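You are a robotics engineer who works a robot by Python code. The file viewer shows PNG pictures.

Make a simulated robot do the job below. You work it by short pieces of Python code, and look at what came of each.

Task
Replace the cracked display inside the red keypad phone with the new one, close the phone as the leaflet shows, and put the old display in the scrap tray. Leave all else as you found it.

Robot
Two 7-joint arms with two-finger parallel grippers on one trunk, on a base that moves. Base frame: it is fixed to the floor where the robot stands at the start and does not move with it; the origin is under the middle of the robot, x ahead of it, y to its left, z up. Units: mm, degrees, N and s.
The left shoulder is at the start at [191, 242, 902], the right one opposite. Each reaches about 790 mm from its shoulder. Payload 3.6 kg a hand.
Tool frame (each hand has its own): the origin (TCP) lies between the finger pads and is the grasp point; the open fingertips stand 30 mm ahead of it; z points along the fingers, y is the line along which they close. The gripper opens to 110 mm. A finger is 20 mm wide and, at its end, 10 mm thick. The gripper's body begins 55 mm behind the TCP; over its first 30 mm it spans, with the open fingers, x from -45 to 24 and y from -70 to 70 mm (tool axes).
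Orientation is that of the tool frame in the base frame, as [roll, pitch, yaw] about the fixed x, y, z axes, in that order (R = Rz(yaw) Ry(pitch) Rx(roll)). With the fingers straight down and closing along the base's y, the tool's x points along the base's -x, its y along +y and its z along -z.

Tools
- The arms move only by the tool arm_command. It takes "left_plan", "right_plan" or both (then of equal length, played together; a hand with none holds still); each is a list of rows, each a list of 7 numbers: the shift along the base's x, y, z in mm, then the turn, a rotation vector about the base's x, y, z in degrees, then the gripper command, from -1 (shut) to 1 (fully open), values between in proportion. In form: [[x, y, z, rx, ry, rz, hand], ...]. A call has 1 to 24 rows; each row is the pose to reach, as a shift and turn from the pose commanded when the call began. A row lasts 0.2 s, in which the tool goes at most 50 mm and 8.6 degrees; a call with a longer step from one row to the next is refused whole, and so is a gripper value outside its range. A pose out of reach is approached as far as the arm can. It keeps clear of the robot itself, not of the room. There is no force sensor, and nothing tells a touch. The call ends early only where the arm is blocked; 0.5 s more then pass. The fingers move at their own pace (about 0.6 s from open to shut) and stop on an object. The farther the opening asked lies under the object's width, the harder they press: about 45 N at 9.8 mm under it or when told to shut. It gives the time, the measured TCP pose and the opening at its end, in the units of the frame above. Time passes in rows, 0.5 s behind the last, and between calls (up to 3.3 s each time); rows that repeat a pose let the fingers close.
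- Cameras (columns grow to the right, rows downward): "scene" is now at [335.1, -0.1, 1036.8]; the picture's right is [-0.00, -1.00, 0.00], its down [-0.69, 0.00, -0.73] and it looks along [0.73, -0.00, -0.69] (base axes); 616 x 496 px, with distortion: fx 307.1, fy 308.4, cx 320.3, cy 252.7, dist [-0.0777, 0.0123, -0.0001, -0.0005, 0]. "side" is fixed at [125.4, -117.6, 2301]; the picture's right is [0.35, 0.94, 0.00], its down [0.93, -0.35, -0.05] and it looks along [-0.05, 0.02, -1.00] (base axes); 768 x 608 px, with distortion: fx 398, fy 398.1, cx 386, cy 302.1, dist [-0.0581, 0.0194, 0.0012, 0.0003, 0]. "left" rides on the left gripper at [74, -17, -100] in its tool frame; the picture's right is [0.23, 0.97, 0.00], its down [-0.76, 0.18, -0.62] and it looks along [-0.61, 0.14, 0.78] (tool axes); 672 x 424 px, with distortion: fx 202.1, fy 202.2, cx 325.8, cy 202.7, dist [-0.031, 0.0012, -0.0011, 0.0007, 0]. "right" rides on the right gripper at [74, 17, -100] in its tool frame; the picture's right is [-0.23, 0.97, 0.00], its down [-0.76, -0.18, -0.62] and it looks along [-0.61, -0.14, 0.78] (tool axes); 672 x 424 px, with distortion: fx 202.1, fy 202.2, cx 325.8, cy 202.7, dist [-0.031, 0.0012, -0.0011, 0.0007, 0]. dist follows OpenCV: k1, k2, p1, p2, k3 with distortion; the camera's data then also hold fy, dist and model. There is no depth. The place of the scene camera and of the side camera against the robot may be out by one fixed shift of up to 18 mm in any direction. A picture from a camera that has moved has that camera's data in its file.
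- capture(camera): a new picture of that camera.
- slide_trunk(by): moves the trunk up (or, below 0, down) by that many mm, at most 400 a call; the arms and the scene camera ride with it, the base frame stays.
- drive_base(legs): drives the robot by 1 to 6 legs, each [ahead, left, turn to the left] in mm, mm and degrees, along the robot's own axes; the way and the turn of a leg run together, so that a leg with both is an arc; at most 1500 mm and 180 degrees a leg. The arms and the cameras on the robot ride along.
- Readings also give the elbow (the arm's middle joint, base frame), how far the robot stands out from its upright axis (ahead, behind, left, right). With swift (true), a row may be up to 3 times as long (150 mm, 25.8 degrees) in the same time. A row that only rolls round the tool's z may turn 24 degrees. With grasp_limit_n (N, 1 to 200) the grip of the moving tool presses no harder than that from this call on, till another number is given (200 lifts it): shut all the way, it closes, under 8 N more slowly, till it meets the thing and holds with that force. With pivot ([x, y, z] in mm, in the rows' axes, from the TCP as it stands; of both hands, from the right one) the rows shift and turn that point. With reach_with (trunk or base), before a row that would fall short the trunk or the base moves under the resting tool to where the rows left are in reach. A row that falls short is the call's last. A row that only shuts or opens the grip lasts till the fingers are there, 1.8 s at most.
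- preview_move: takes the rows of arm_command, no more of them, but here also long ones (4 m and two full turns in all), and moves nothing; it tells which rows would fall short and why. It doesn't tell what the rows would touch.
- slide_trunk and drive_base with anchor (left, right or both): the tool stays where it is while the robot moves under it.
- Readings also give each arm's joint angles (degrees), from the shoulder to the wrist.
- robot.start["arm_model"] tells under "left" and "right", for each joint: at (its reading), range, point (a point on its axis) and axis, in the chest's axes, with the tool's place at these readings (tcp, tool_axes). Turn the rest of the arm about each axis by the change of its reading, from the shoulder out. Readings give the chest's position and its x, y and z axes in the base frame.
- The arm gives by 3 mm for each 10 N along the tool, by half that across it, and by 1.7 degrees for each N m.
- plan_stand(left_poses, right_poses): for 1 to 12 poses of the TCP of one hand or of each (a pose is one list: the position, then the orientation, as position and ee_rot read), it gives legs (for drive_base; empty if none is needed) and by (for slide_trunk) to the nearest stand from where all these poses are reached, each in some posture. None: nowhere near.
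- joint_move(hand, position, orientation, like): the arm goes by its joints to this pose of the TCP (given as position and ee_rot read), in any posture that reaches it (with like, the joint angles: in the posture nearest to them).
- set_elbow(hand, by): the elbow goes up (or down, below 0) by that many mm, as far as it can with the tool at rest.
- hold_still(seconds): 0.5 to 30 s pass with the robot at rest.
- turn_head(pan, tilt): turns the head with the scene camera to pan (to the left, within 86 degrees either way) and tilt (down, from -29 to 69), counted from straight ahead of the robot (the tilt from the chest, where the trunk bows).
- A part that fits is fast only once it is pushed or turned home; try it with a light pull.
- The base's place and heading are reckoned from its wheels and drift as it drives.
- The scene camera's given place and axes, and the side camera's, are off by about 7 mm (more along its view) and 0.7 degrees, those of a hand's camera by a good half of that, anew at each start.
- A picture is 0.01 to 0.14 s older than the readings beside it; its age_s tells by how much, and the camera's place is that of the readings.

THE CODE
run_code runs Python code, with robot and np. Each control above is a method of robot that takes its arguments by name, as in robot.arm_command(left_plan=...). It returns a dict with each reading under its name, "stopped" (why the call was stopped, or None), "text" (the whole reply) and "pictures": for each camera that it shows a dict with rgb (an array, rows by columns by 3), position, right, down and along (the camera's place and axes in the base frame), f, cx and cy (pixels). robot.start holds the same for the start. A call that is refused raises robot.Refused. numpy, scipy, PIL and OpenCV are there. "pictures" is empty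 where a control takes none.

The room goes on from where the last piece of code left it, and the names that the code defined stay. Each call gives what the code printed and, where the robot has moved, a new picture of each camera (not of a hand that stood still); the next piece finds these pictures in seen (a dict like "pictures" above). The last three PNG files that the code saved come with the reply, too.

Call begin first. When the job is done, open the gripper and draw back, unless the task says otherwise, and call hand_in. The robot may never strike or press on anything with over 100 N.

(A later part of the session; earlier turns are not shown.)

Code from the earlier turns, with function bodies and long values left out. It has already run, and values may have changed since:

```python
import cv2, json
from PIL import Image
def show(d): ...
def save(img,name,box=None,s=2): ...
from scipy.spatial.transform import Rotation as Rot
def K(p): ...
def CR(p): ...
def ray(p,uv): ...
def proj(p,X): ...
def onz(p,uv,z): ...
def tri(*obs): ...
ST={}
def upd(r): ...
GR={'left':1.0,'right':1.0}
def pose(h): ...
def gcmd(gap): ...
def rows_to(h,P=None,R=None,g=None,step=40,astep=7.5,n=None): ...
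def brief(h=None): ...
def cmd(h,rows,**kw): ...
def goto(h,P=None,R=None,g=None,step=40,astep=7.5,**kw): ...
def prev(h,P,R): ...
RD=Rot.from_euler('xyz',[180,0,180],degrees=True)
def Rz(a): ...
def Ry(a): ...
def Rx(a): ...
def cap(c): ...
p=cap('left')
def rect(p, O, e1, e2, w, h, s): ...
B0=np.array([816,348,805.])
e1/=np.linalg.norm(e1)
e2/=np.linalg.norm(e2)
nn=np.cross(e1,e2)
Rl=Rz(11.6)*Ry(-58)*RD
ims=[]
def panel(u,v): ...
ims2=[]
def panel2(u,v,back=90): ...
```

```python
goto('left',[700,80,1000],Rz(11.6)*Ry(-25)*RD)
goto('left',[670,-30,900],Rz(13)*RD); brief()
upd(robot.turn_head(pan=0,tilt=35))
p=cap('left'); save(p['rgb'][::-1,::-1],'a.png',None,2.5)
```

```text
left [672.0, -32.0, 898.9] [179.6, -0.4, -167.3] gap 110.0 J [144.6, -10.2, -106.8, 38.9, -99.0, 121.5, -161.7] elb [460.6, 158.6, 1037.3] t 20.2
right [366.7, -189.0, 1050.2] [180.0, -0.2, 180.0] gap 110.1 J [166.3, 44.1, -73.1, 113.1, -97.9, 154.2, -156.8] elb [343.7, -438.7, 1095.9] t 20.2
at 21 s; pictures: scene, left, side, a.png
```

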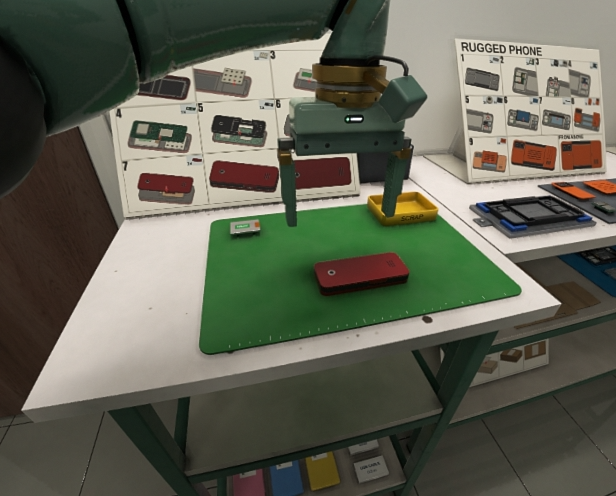

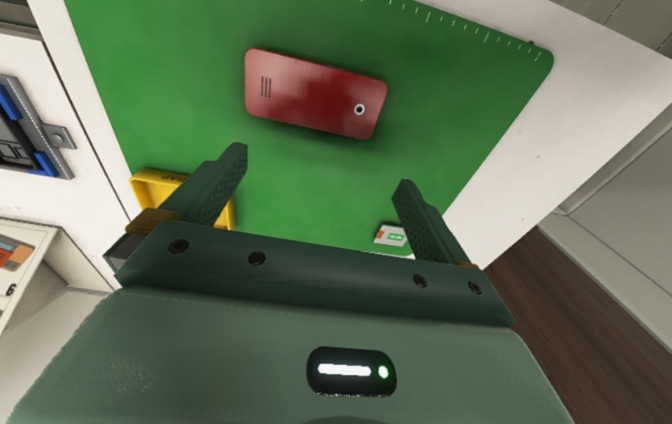

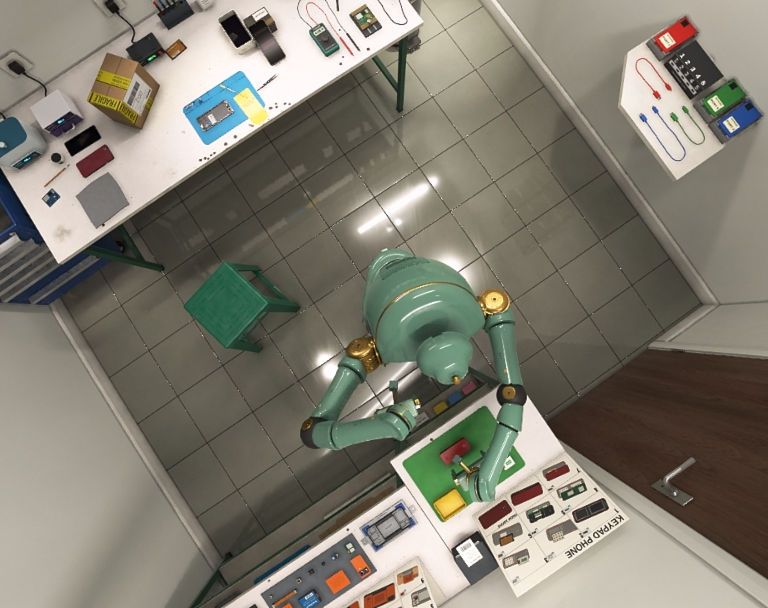

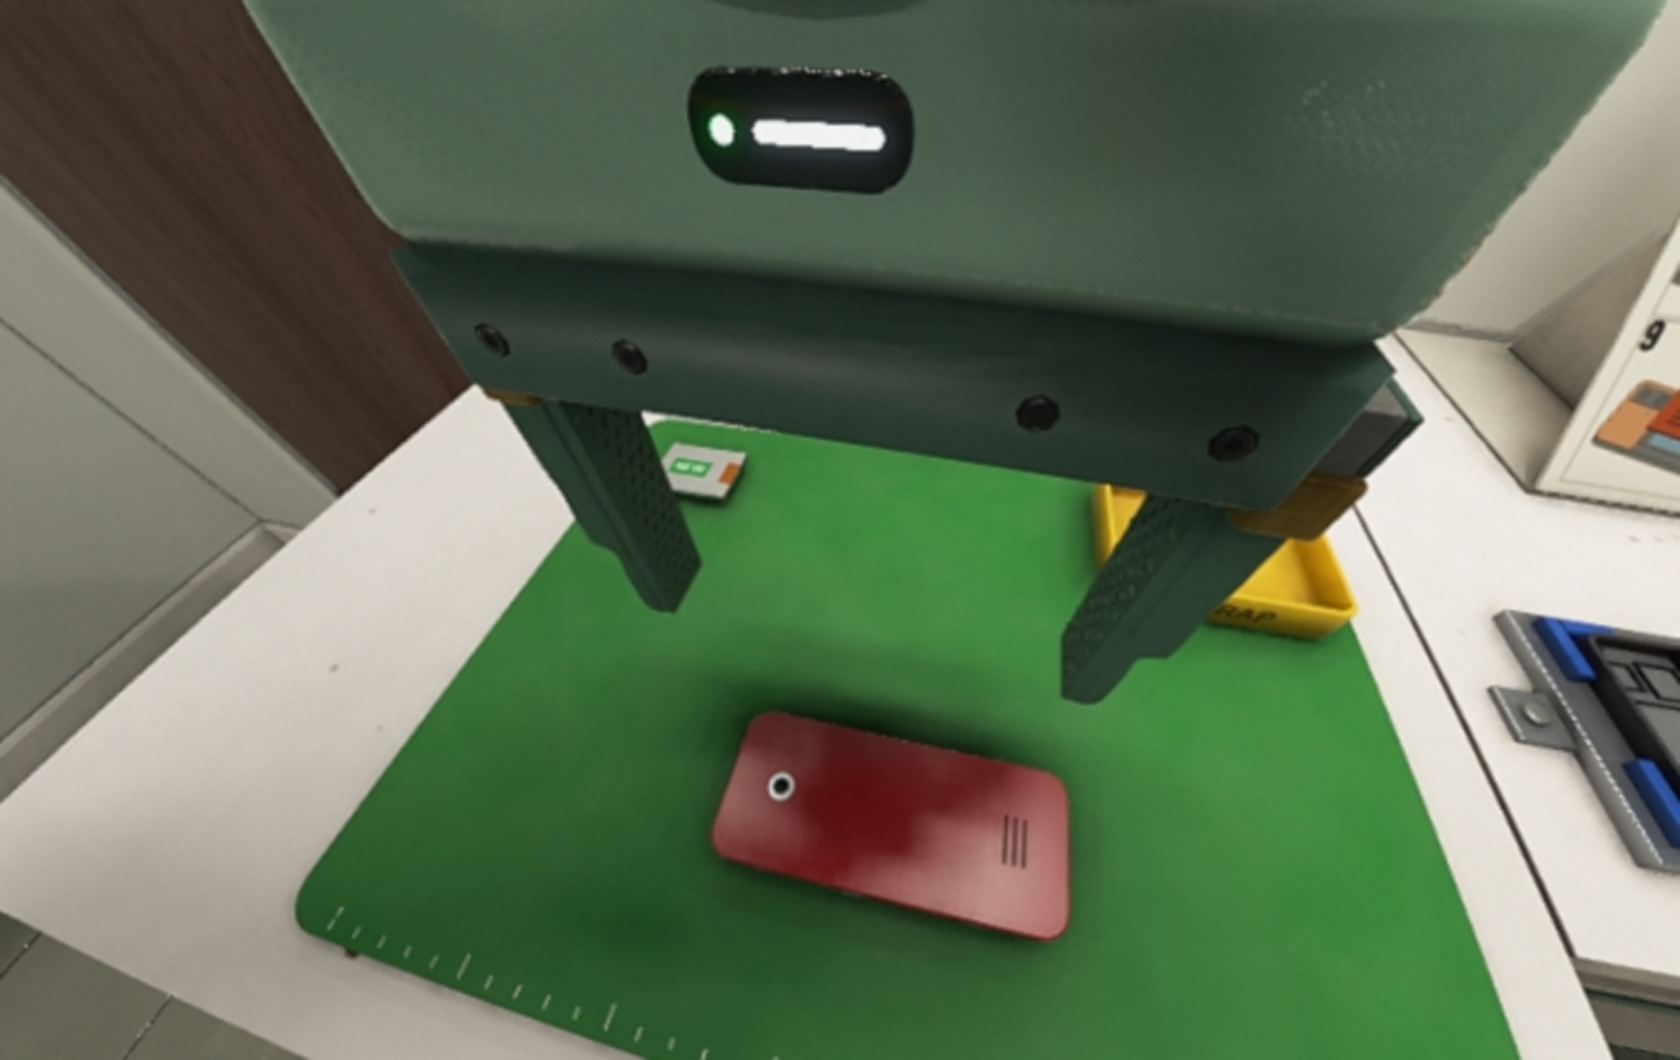

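```python
print(ST['stands out'],ST['chest position'],ST['robot x, y, heading'])
goto('left',[560,150,1000],RD)
goto('right',[380,-150,1000],Ry(30)*RD); brief()
p=cap('right'); save(p['rgb'],'a.png',None,2)
print(ST['stands out'])
```

```text
[726.0, 270.0, 304.0, 508.0] [170.2, -0.2, 918.4] [2.4, -0.4, 0.3]
left [554.7, 150.3, 1003.2] [-179.9, 0.2, 179.9] gap 110.0 J [162.6, 30.5, -99.9, 88.1, -99.9, 131.1, -168.7] elb [392.6, 376.6, 1103.9] t 24.7
right [377.0, -150.5, 1001.3] [-179.8, -29.9, -179.9] gap 110.1 J [145.8, 36.6, -72.0, 109.5, -82.7, 147.9, -143.7] elb [419.0, -406.5, 1039.7] t 24.7
[609.0, 270.0, 445.0, 474.0]
at 25 s; pictures: scene, right, left, side, a.png
```

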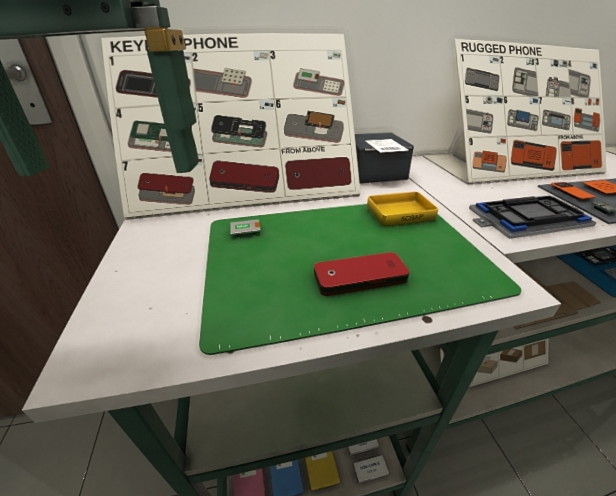

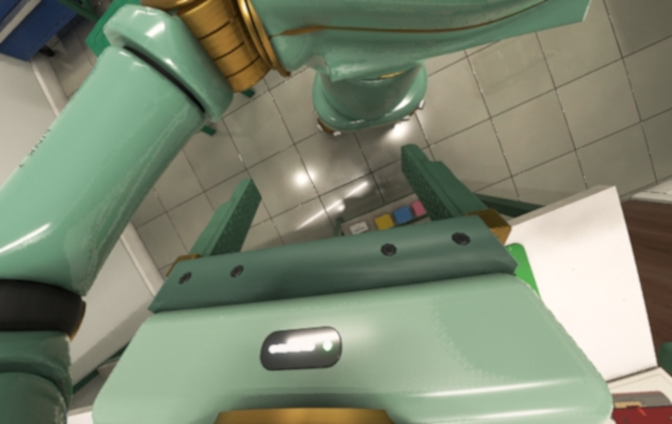

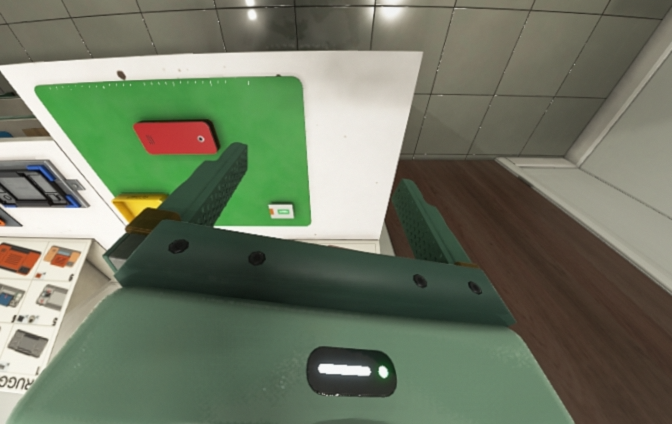

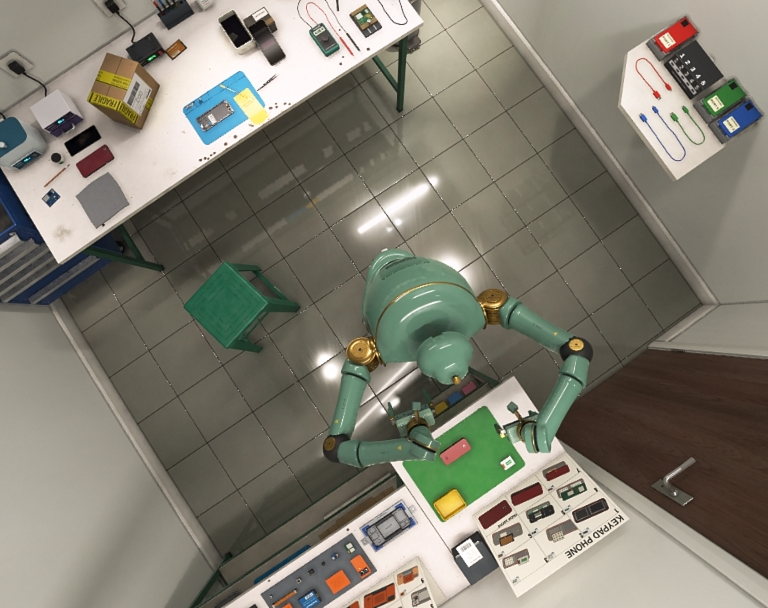

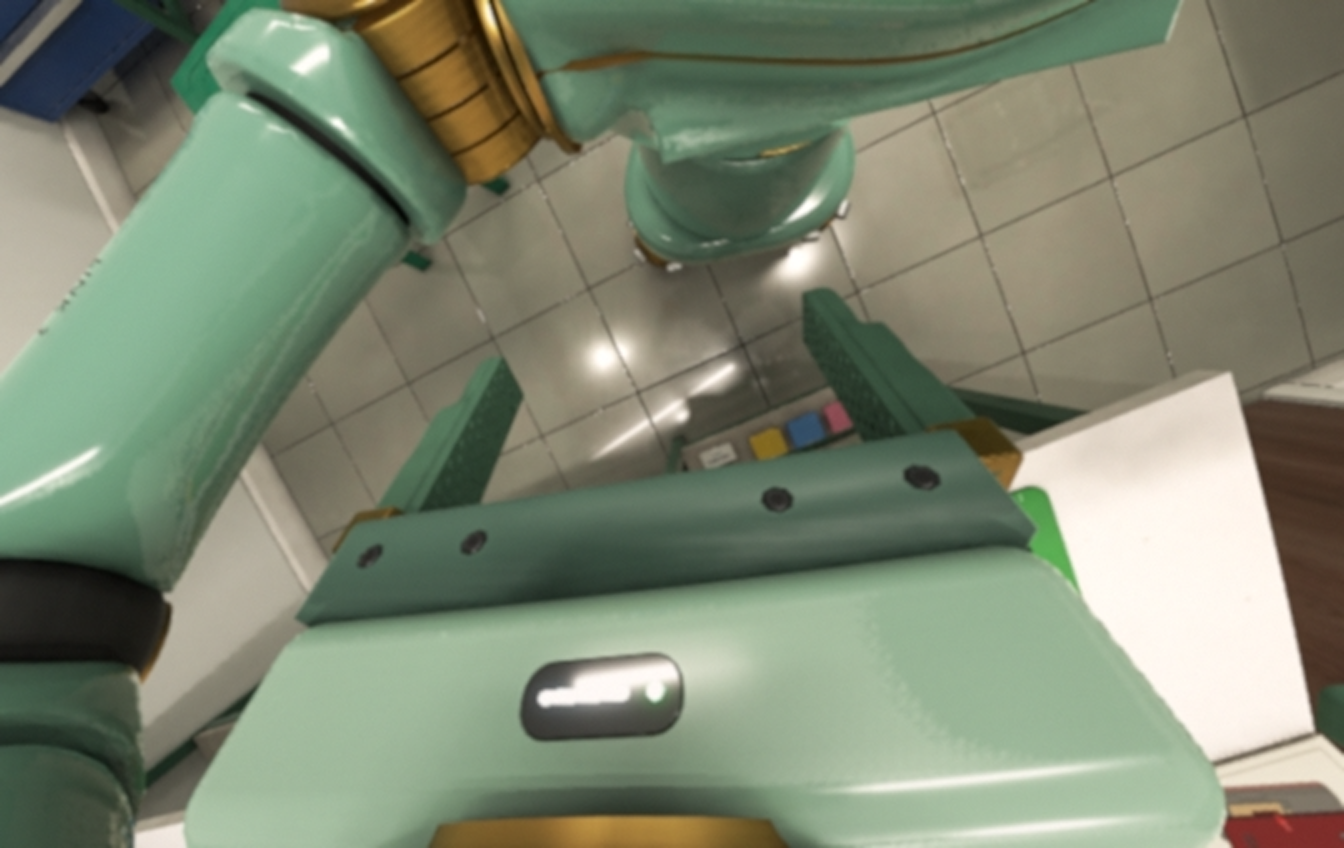

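```python
goto('right',[450,-200,1000],RD)
r=upd(robot.slide_trunk(by=100)); print(ST['chest position'],ST['chest axes'],ST['trunk travel left (down, up)'])
r=upd(robot.drive_base(legs=[[0,-80,0],[0,0,12.5],[130,-20,0]])); print(r['text'])
upd(robot.turn_head(pan=0,tilt=45));
```

```text
[122.6, -0.7, 1018.1] [[0.941, 0.0, -0.3383], [0.0, 1.0, 0.0], [0.3383, 0.0, 0.941]] [-132.0, 631.0]
time_s: 32.5
left_position: [612.6, 193.1, 1125.2]
left_ee_rot: [-179.9, 3.6, -167.4]
left_finger_gap: 110.0
left_joint angles: [160.7, 26.5, -109.5, 81.4, -93.4, 125.1, -172.6]
left_elbow: [371.3, 351.9, 1234.2]
right_position: [610.7, -166.9, 1097.2]
right_ee_rot: [179.7, -0.2, -167.3]
right_finger_gap: 110.1
right_joint angles: [155.1, 43.2, -94.8, 103.2, -102.0, 136.4, -166.6]
right_elbow: [531.3, -424.7, 1185.9]
trunk travel left (down, up): [-132.0, 631.0]
robot x, y, heading: [126.7, -71.6, 12.3]
stands out: [573.0, 282.0, 432.0, 500.0]
chest position: [245.4, -44.0, 1017.8]
chest axes: [[0.9188, 0.2056, -0.3371], [-0.2183, 0.9759, 0.0001], [0.329, 0.0735, 0.9415]]
head pan, tilt: [-0.1, 35.0]
at 34 s; pictures: scene, right, left, side
```

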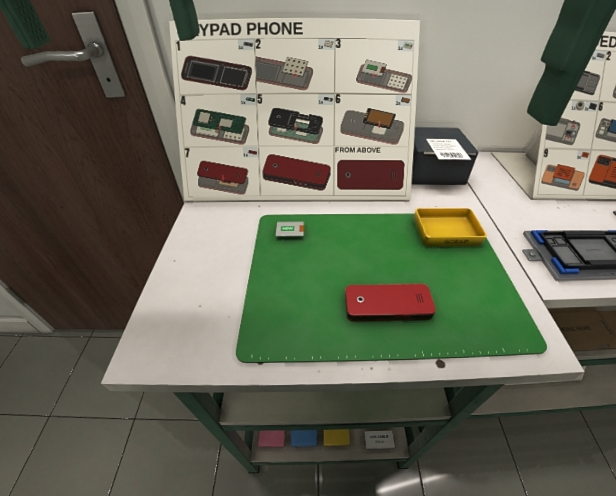

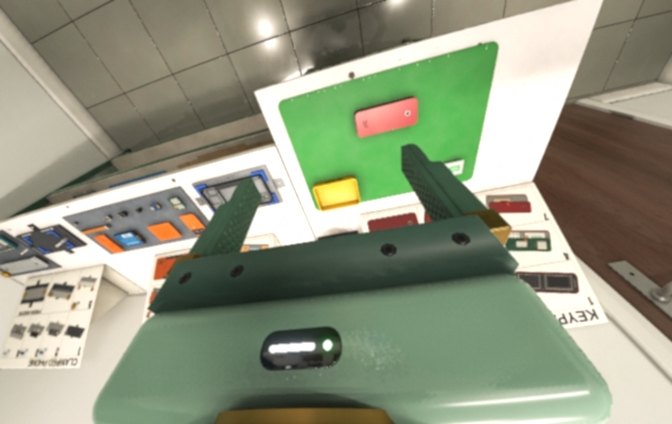

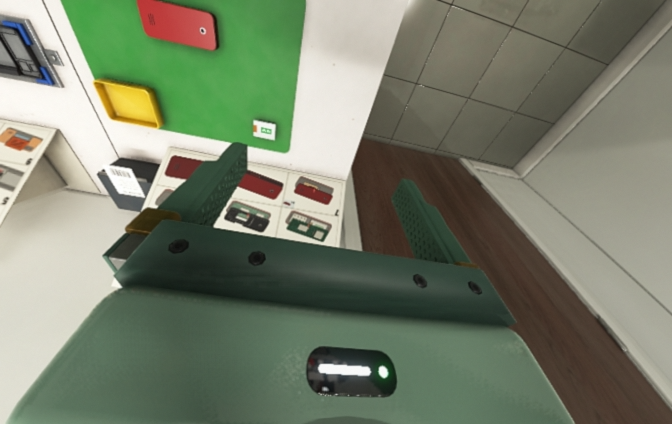

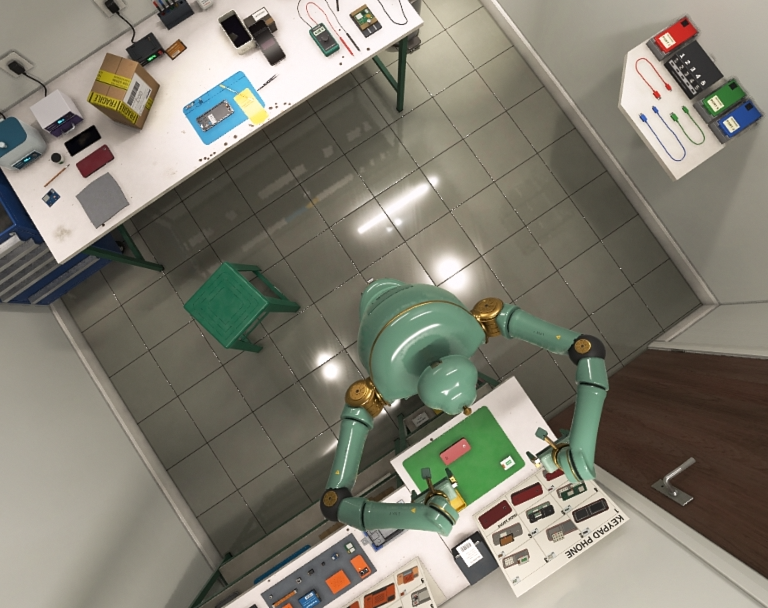

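```python
r=upd(robot.drive_base(legs=[[60,0,0]])); print(ST['robot x, y, heading'],ST['chest position'],r['stopped'])
upd(robot.turn_head(pan=-5,tilt=50));
for h in ['left','right']:
    for yaw in [13+90,13-90]:
        print(h,yaw); prev(h,[640,-50,840],Rz(yaw)*RD)
```

```text
[186.7, -58.9, 12.7] [304.2, -30.6, 1018.2] None
left 103
every row is in reach
left -77
left hand would fall short: row 2, 3, 4, 5 (row 2: joint 7 at its end (1 is at the shoulder); short by 59.0 mm and 14.0 degrees; another posture of the arm reaches the last pose; with reach_with the robot looks for a place from which the rows are in reach)
right 103
right hand would fall short: row 2, 3, 4, 5 (row 2: joint 7 at its end (1 is at the shoulder); short by 37.0 mm and 13.0 degrees; another posture of the arm reaches the last pose; with reach_with the robot looks for a place from which the rows are in reach)
right -77
every row is in reach
at 36 s; pictures: scene, right, left, side
```

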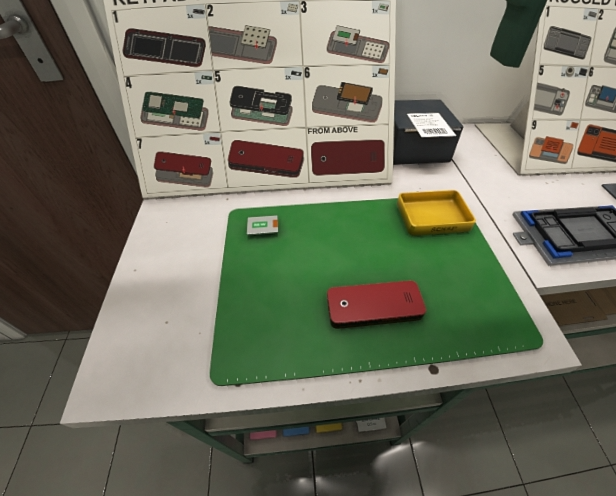

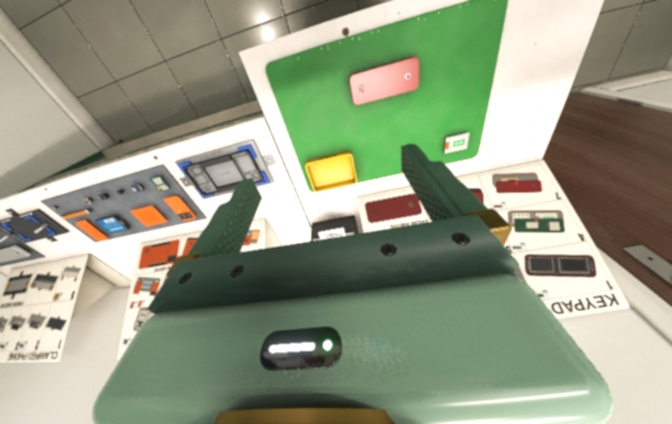

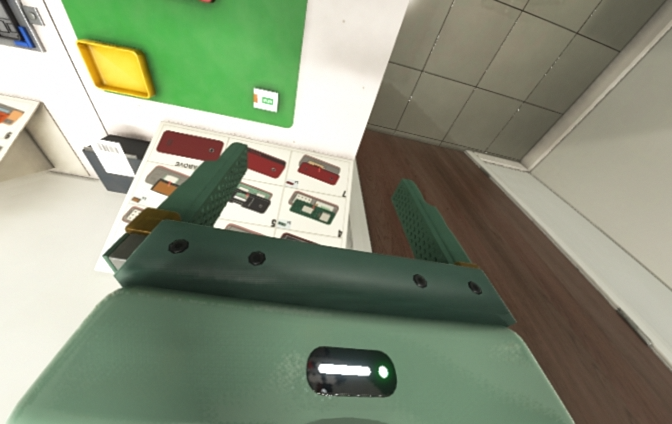

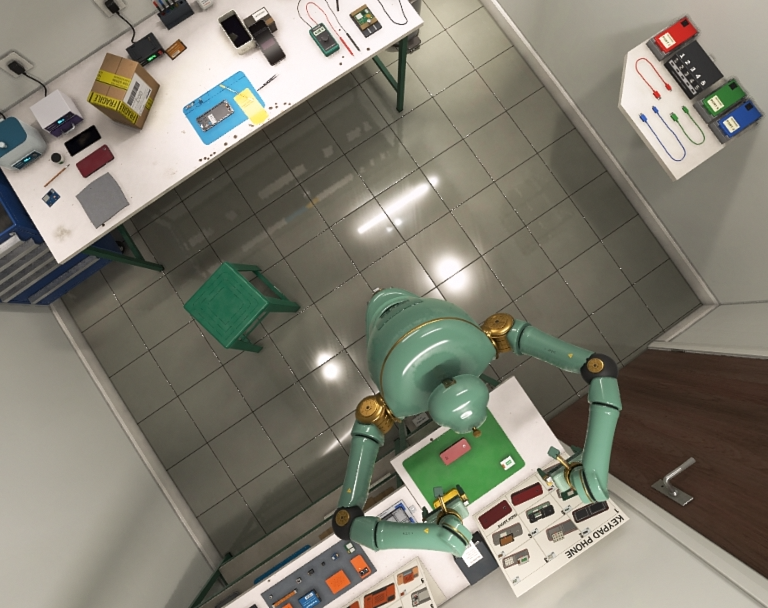

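```python
goto('right',[600,-360,1020],Rz(0)*RD)
VL=[]
def settle(s=0.5): return upd(robot.hold_still(seconds=s))
def view(h,store=None,tag=None):
    settle(); p=cap(h); p=dict(p); p['tcp']=pose(h); p['tag']=tag; p['h']=h
    if store is not None: store.append(p)
    return p
def look(h,T,yaw,tilt=0,dist=60,fw=15,store=None):
    # tool leaning by tilt (camera side goes down for tilt>0), TCP dist above/behind the target
    R=Rz(yaw)*Ry(-tilt)*RD
    P=np.array(T,float)+R.apply([-fw,0,-dist])
    goto(h,P,R); v=view(h,store,(yaw,tilt,dist)); print(P,ST[h+'_position'],ST[h+'_ee_rot'],ST[h+'_joint angles']); return v
PC=np.array([640,-50,826.])
goto('left',[640,100,960],Rz(30)*RD)
for yaw,tilt,dist in [(35,0,80),(70,0,70),(103,0,60),(145,0,70),(193,0,70),(240,0,70),(283,0,60)]:
    look('left',PC,yaw,tilt,dist,store=VL)
def top(p,z,C,w=200,h=120,s=4,yaw=13):
    ex=Rz(yaw).apply([0,-1,0]); ey=Rz(yaw).apply([-1,0,0])
    return rect(p,np.array([C[0],C[1],z])-ex*w/2-ey*h/2,ex,ey,w,h,s)
def grid(ims,nc,name='a.png'):
    ims=list(ims)
    while len(ims)%nc: ims.append(np.zeros_like(ims[0]))
    Image.fromarray(np.vstack([np.hstack(ims[i:i+nc]) for i in range(0,len(ims),nc)])).save(name)
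grid([v['rgb'][:260] for v in VL],2)
```

```text
[652.29 -41.4  906.  ] [652.3, -39.1, 903.8] [179.8, -0.5, -144.8] [132.8, -2.0, -98.8, 90.3, -95.7, 97.0, -98.3]
[645.13 -35.9  896.  ] [643.1, -37.0, 898.2] [-179.9, 0.4, -110.1] [132.0, -1.3, -98.2, 93.6, -97.8, 97.0, -60.8]
[636.63 -35.38 886.  ] [636.1, -34.1, 884.9] [-179.9, 0.2, -76.9] [129.6, -0.6, -97.8, 95.9, -100.2, 96.6, -25.2]
[627.71 -41.4  896.  ] [626.9, -43.8, 896.5] [179.8, -0.2, -35.1] [129.2, -1.2, -94.8, 96.5, -101.7, 99.4, 17.4]
[625.38 -53.37 896.  ] [626.4, -51.5, 896.7] [179.8, 0.0, 13.1] [127.2, -2.7, -92.8, 95.1, -104.7, 102.3, 65.1]
[632.5  -62.99 896.  ] [632.9, -64.0, 895.7] [-179.9, 0.0, 59.9] [125.1, -5.2, -91.0, 91.3, -108.2, 106.0, 109.7]
[643.37 -64.62 886.  ] [642.8, -63.8, 885.0] [-179.7, -0.2, 102.9] [121.4, -5.6, -89.7, 89.3, -113.1, 108.7, 150.2]
at 54 s; pictures: scene, right, left, side, a.png
```

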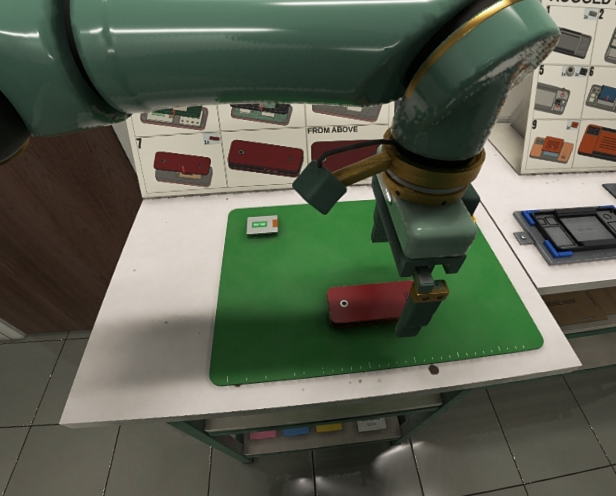

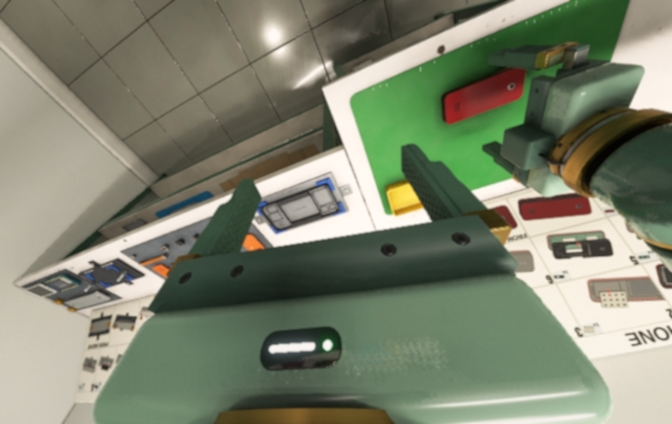

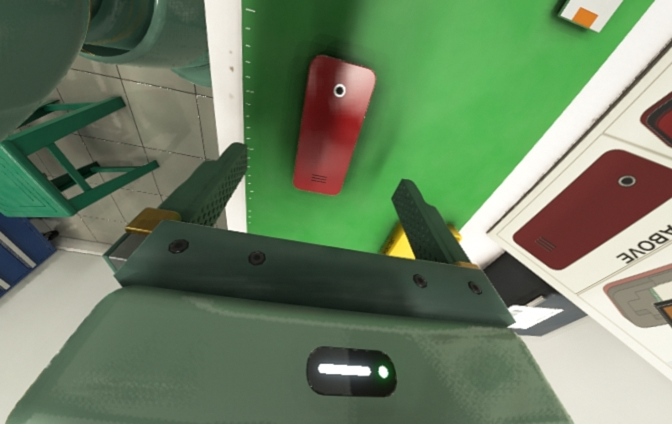

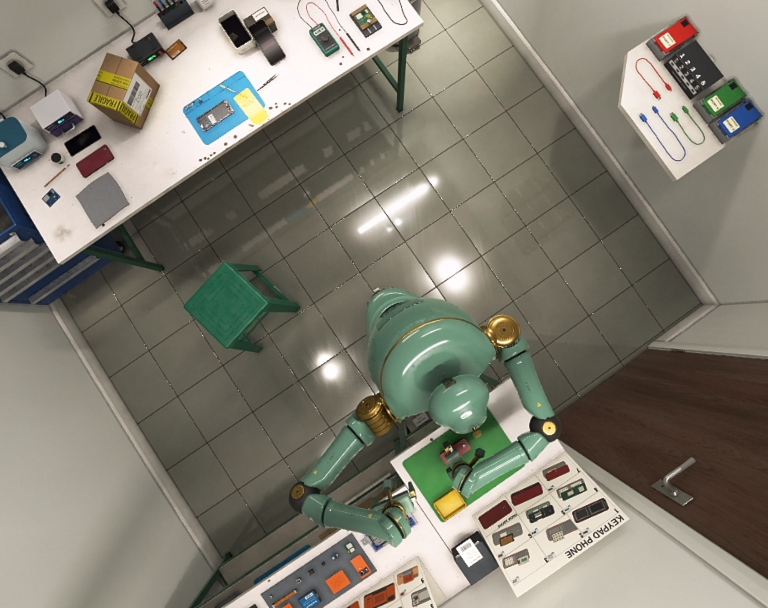

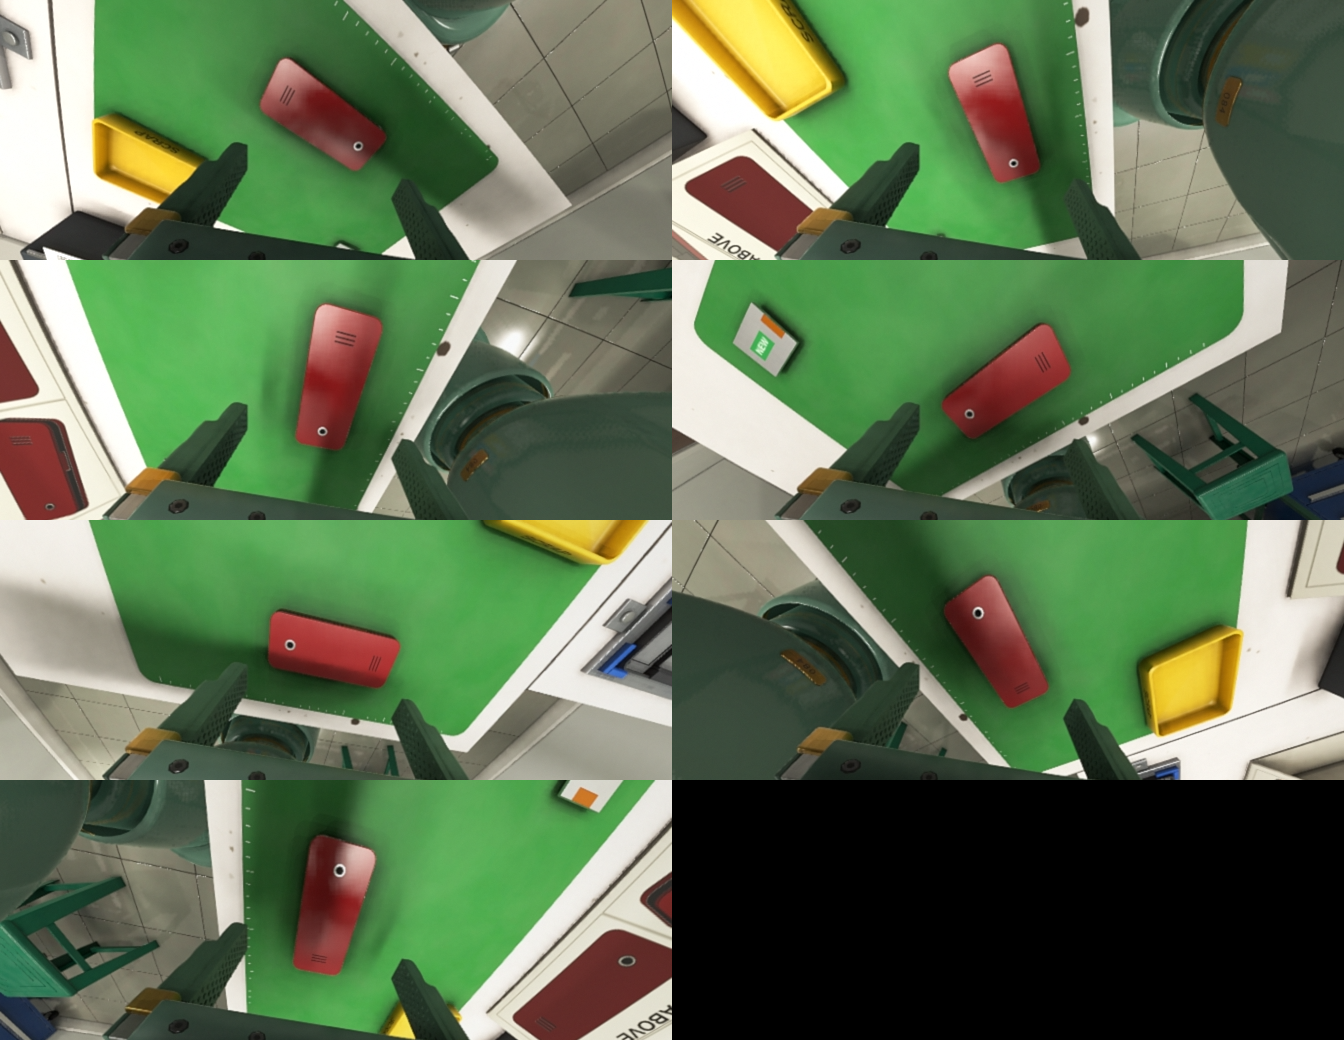

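```python
CMD={h:pose(h) for h in ['left','right']}
def rows_to(h,P=None,R=None,g=None,step=40,astep=7.5,n=None):
    p0,R0=CMD[h]
    d=np.zeros(3) if P is None else np.array(P,float)-p0
    rv=np.zeros(3) if R is None else (R*R0.inv()).as_rotvec(degrees=True)
    if n is None: n=int(max(1,np.ceil(np.linalg.norm(d)/step),np.ceil(np.linalg.norm(rv)/astep)))
    g=GR[h] if g is None else g
    return [list(d*(i+1)/n)+list(rv*(i+1)/n)+[g] for i in range(n)]
def cmd(h,rows,**kw):
    r=upd(robot.arm_command(**{h+'_plan':[[float(x) for x in row] for row in rows]},**kw))
    GR[h]=rows[-1][6]
    p0,R0=CMD[h]; CMD[h]=(p0+np.array(rows[-1][:3]),Rot.from_rotvec(rows[-1][3:6],degrees=True)*R0)
    if r['stopped'] or 'short' in r['text']:
        print('STOPPED',r['stopped'],[l for l in r['text'].split('\n') if 'short' in l]); CMD[h]=pose(h); r['stopped']=r['stopped'] or 'short'
    return r
def err(h):
    p,R=pose(h); return np.r_[p-CMD[h][0],(R*CMD[h][1].inv()).as_rotvec(degrees=True)]
def look(h,T,yaw,tilt=0,dist=60,fw=15,store=None):
    R=Rz(yaw)*Ry(-tilt)*RD
    P=np.array(T,float)+R.apply([-fw,0,-dist])
    goto(h,P,R); e0=err(h); v=view(h,store,(yaw,tilt,dist)); print(P,e0,err(h),ST[h+'_joint angles']); return v
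for yaw,tilt,dist in [(283,30,70),(240,20,110),(193,-20,120),(145,-15,100),(103,-25,90),(60,25,70),(13,35,60),(13,0,60)]:
    look('left',PC,yaw,tilt,dist,store=VL)
grid([v['rgb'][:260] for v in VL[7:]],2)
```

```text
[635.05 -28.55 894.12] [-0.05  0.75  0.68 -0.14 -0.3   0.35] [-0.05  0.75  0.28 -0.06 -0.19  0.4 ] [104.8, 17.0, -75.7, 114.1, -118.7, 87.9, 161.7]
[651.76 -29.63 934.5 ] [ 0.04 -0.27  1.8  -0.04  0.13  0.27] [-0.06 -0.27  1.8  -0.09  0.05  0.5 ] [118.5, 7.2, -81.4, 90.3, -98.9, 103.7, 100.5]
[586.28 -62.4  933.63] [ 2.32 -0.2  -0.53 -0.18 -0.04 -0.07] [ 0.22 -0.6  -1.03 -0.18 -0.04  0.03] [139.1, -5.9, -90.5, 109.3, -114.0, 103.2, 82.9]
[606.93 -26.84 918.71] [-0.23 -0.56 -0.31 -0.27 -0.05  0.05] [-0.53 -0.66  0.09 -0.27 -0.05  0.15] [132.4, 8.4, -91.7, 114.7, -107.7, 88.3, 33.9]
[628.39   0.31 901.23] [-0.09  1.29 -0.63  0.06  0.2   0.22] [0.01 0.59 0.07 0.06 0.2  0.22] [122.5, 21.5, -91.1, 115.4, -100.2, 74.5, -16.3]
[632.01 -63.85 895.78] [-0.41 -2.25  0.12  0.09  0.16  0.28] [-0.81 -2.75  0.62 -0.04  0.13  0.24] [146.2, -20.7, -107.6, 87.0, -98.5, 103.6, -67.7]
[618.44 -54.98 883.75] [-1.24 -1.12  0.75  0.18 -0.06  0.01] [-0.74 -1.22  0.25 -0.    0.    0.2 ] [150.8, -13.6, -107.6, 113.4, -116.0, 83.6, -77.3]
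[654.62 -46.63 886.  ] [-1.12  0.03  1.   -0.17  0.27  0.1 ] [-1.32 -0.17  1.1  -0.05  0.19  0.1 ] [136.1, -4.8, -105.1, 89.9, -88.5, 88.6, -118.3]
at 72 s; pictures: scene, left, side, a.png
```

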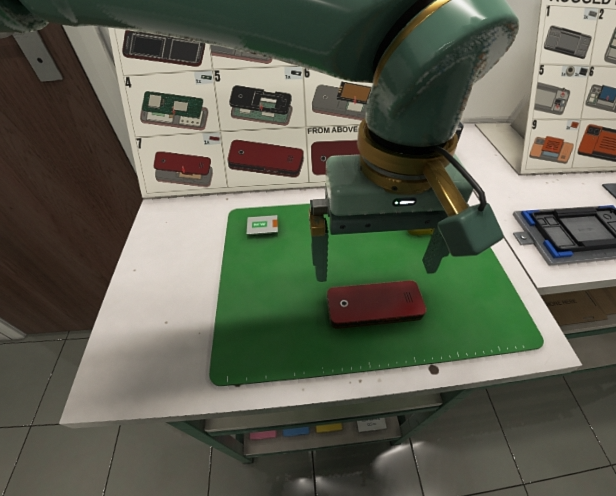

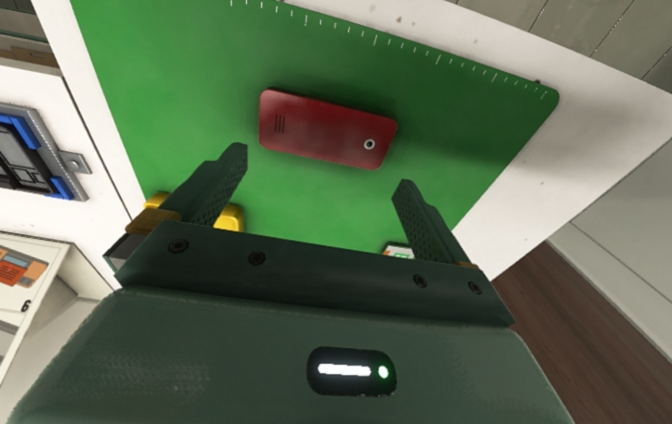

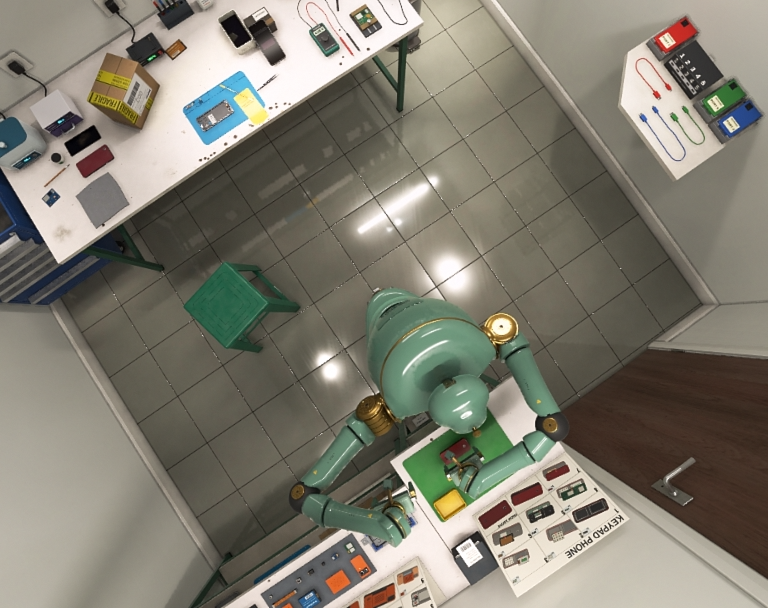

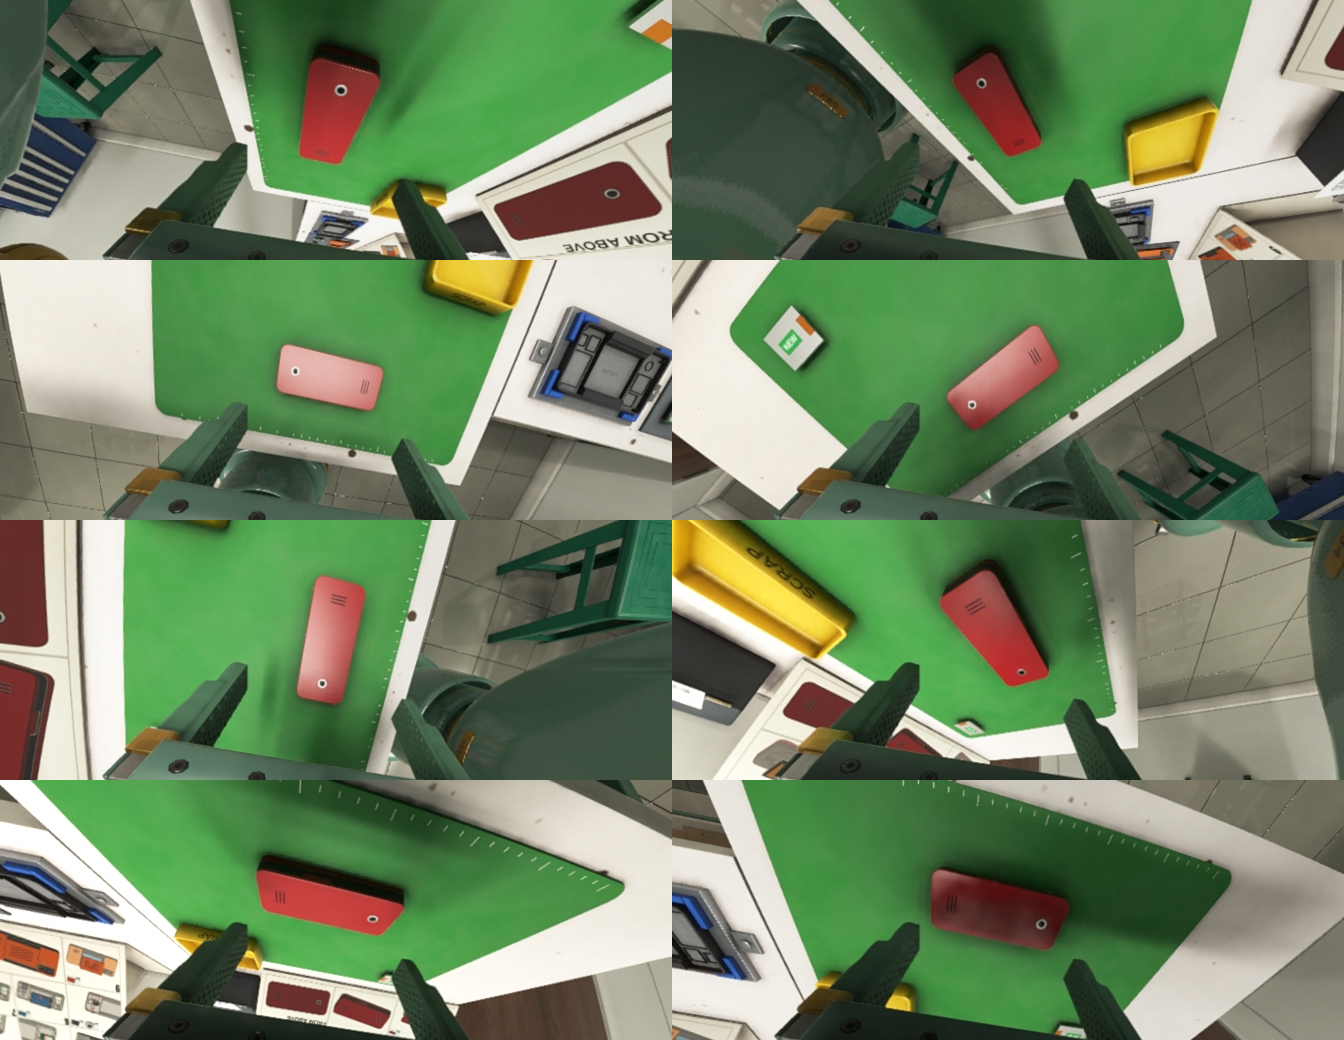

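```python
from scipy.optimize import least_squares
CAL={'left':np.zeros(6),'right':np.zeros(6)}
def fix(p,c=None):
    c=CAL[p['h']] if c is None else c
    q=dict(p); R=CR(p); q['position']=np.array(p['position'])+R@c[:3]
    R=R@Rot.from_rotvec(c[3:],degrees=True).as_matrix()
    q['right'],q['down'],q['along']=R.T; return q
ring0=[(358,146),(341,163),(322,171),(297,153),(290,125),(306,92),(339,90),(341,90),(309,83),(295,111),(299,144),(322,164),(349,151),(372,138),(369,144)]
slit0=[(287,95),(310,78),(345,78),(369,101),(375,143),(349,168),(318,178),(323,152),(348,143),(365,127),(364,96),(339,80),(303,86),(280,116),(280,124)]
spot0={1:(410,16),2:(443,88),3:(411,160),4:(355,201),5:(291,197),7:(249,128),8:(299,157),9:(352,193),10:(402,155),11:(412,95)}
flex0={3:(99,66),6:(585,17),10:(133,65)}
obs={'ring':dict(enumerate(ring0)),'slit':dict(enumerate(slit0)),'spot':spot0}
def bundle(V,obs,c0=None,fixed=None):
    names=list(obs); X0=[tri(*[(V[i],uv) for i,uv in obs[n].items()])[0] for n in names]
    def f(x):
        Q={i:fix(V[i],x[:6]) for i in range(len(V))}; res=[]
        for k,n in enumerate(names):
            for i,uv in obs[n].items(): res+=list(proj(Q[i],x[6+3*k:9+3*k])[0]-uv)
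        return np.r_[res,x[:3]/10,x[3:6]/1.5]
    s=least_squares(f,np.r_[np.zeros(6),np.ravel(X0)],loss='soft_l1')
    r=s.fun[:-6]; cov=np.linalg.inv(s.jac.T@s.jac)*r.var()
    print('cal',s.x[:6],'+-',np.sqrt(np.diag(cov))[:6],'rms',r.std())
    return s.x[:6],{n:s.x[6+3*k:9+3*k] for k,n in enumerate(names)},r
c,X,r=bundle(VL,obs); print(X); print(r.reshape(-1,2).T)
CAL['left']=c
PC=(X['ring']+X['slit'])/2
grid([top(fix(v),X['ring'][2],PC,150,80,3) for v in VL],3)
```

```text
cal [-1.85 -0.32 -4.85 -0.59  1.   -0.93] +- [1.41 1.38 3.99 0.36 0.58 0.66] rms 0.6962879792839416
{'ring': array([629.45, -15.15, 817.23]), 'slit': array([649.74, -92.42, 817.37]), 'spot': array([ 570.98, -123.81,  798.94])}
[[ 0.54  0.52 -0.63  0.01  0.1   1.21 -0.68 -0.97  0.19  1.1   0.83 -0.35 -0.28  0.21  0.34  0.47  1.07 -0.62  1.57 -0.03  1.58 -0.36 -2.07 -1.41
   0.83 -0.62 -1.05 -0.84 -0.45 -0.45  0.6  -0.73  0.59  0.51  0.96 -1.03 -0.49  0.98  0.25 -0.66]
 [-0.25 -0.32  0.26 -0.36 -0.46 -0.44  0.24  0.21 -1.03 -0.19  0.59  0.38  0.3   0.69 -0.59  0.24  0.02  0.9  -0.16  0.3  -0.83 -0.01  0.49 -1.07
  -0.13 -0.1   0.59 -0.73  0.64 -0.6  -0.01  0.58 -0.8   0.08 -0.53 -0.01  0.8   0.16 -0.19  0.99]]
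at 72 s; pictures: a.png
```

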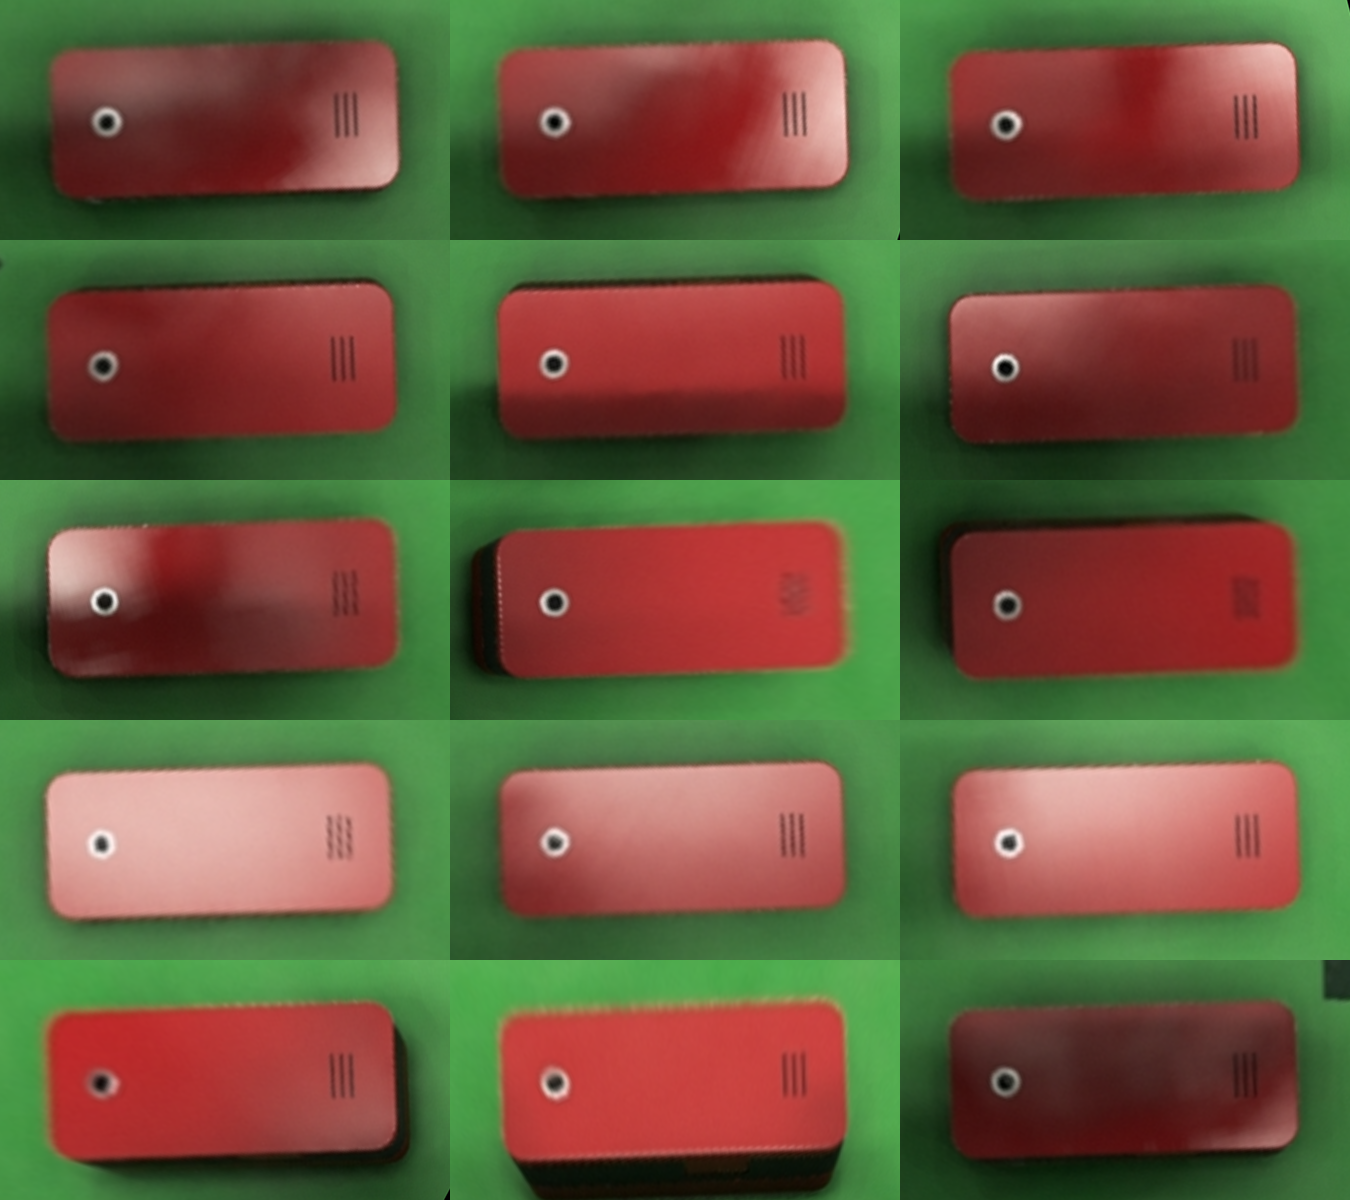

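```python
goto('left',[660,60,880],Rz(103)*RD)
FG=[]
for gap in [110,80,50,25,0]:
    goto('left',g=gcmd(gap)); v=view('left',FG); v['gap']=ST['left_finger_gap']; print(gap,v['gap'])
goto('left',[660,60,846]); settle(); print(err('left'))
e0=err('left')[2]
for z in np.arange(844,822,-1.5):
    goto('left',[660,60,z]); e=err('left'); print(z,ST['left_position'],e)
    if e[2]-e0>2.2: break
vt=view('left',FG); vt['gap']=0; print(ST['left_position'],err('left'))
goto('left',[660,60,880])
grid([cv2.resize(v['rgb'][110:250,200:450],None,fx=3,fy=3,interpolation=cv2.INTER_CUBIC) for v in FG],2)
```

```text
110 110.0
80 79.9
50 50.3
25 25.1
0 0.0
[-1.   -2.2  -0.1  -0.02  0.1  -0.  ]
844.0 [659.6, 57.7, 843.9] [-0.4  -2.3  -0.1  -0.02  0.1  -0.  ]
842.5 [658.7, 59.4, 843.8] [-1.3  -0.6   1.3  -0.02  0.1  -0.  ]
841.0 [660.2, 59.2, 840.7] [ 0.2  -0.8  -0.3  -0.02  0.1  -0.  ]
839.5 [659.3, 59.9, 840.5] [-0.7  -0.1   1.   -0.02  0.1  -0.  ]
838.0 [660.4, 60.0, 838.8] [ 0.4   0.    0.8  -0.02  0.1  -0.  ]
836.5 [661.1, 57.8, 836.5] [ 1.1  -2.2   0.   -0.02  0.1  -0.  ]
835.0 [662.1, 60.2, 834.3] [ 2.1   0.2  -0.7  -0.02  0.1  -0.  ]
833.5 [661.6, 59.9, 833.8] [ 1.6  -0.1   0.3  -0.02  0.1  -0.  ]
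832.0 [660.0, 60.0, 834.2] [ 0.    0.    2.2  -0.02  0.1  -0.  ]
[660.0, 60.0, 834.2] [ 0.    0.    2.2  -0.02  0.1  -0.  ]
at 87 s; pictures: scene, left, side, a.png
```

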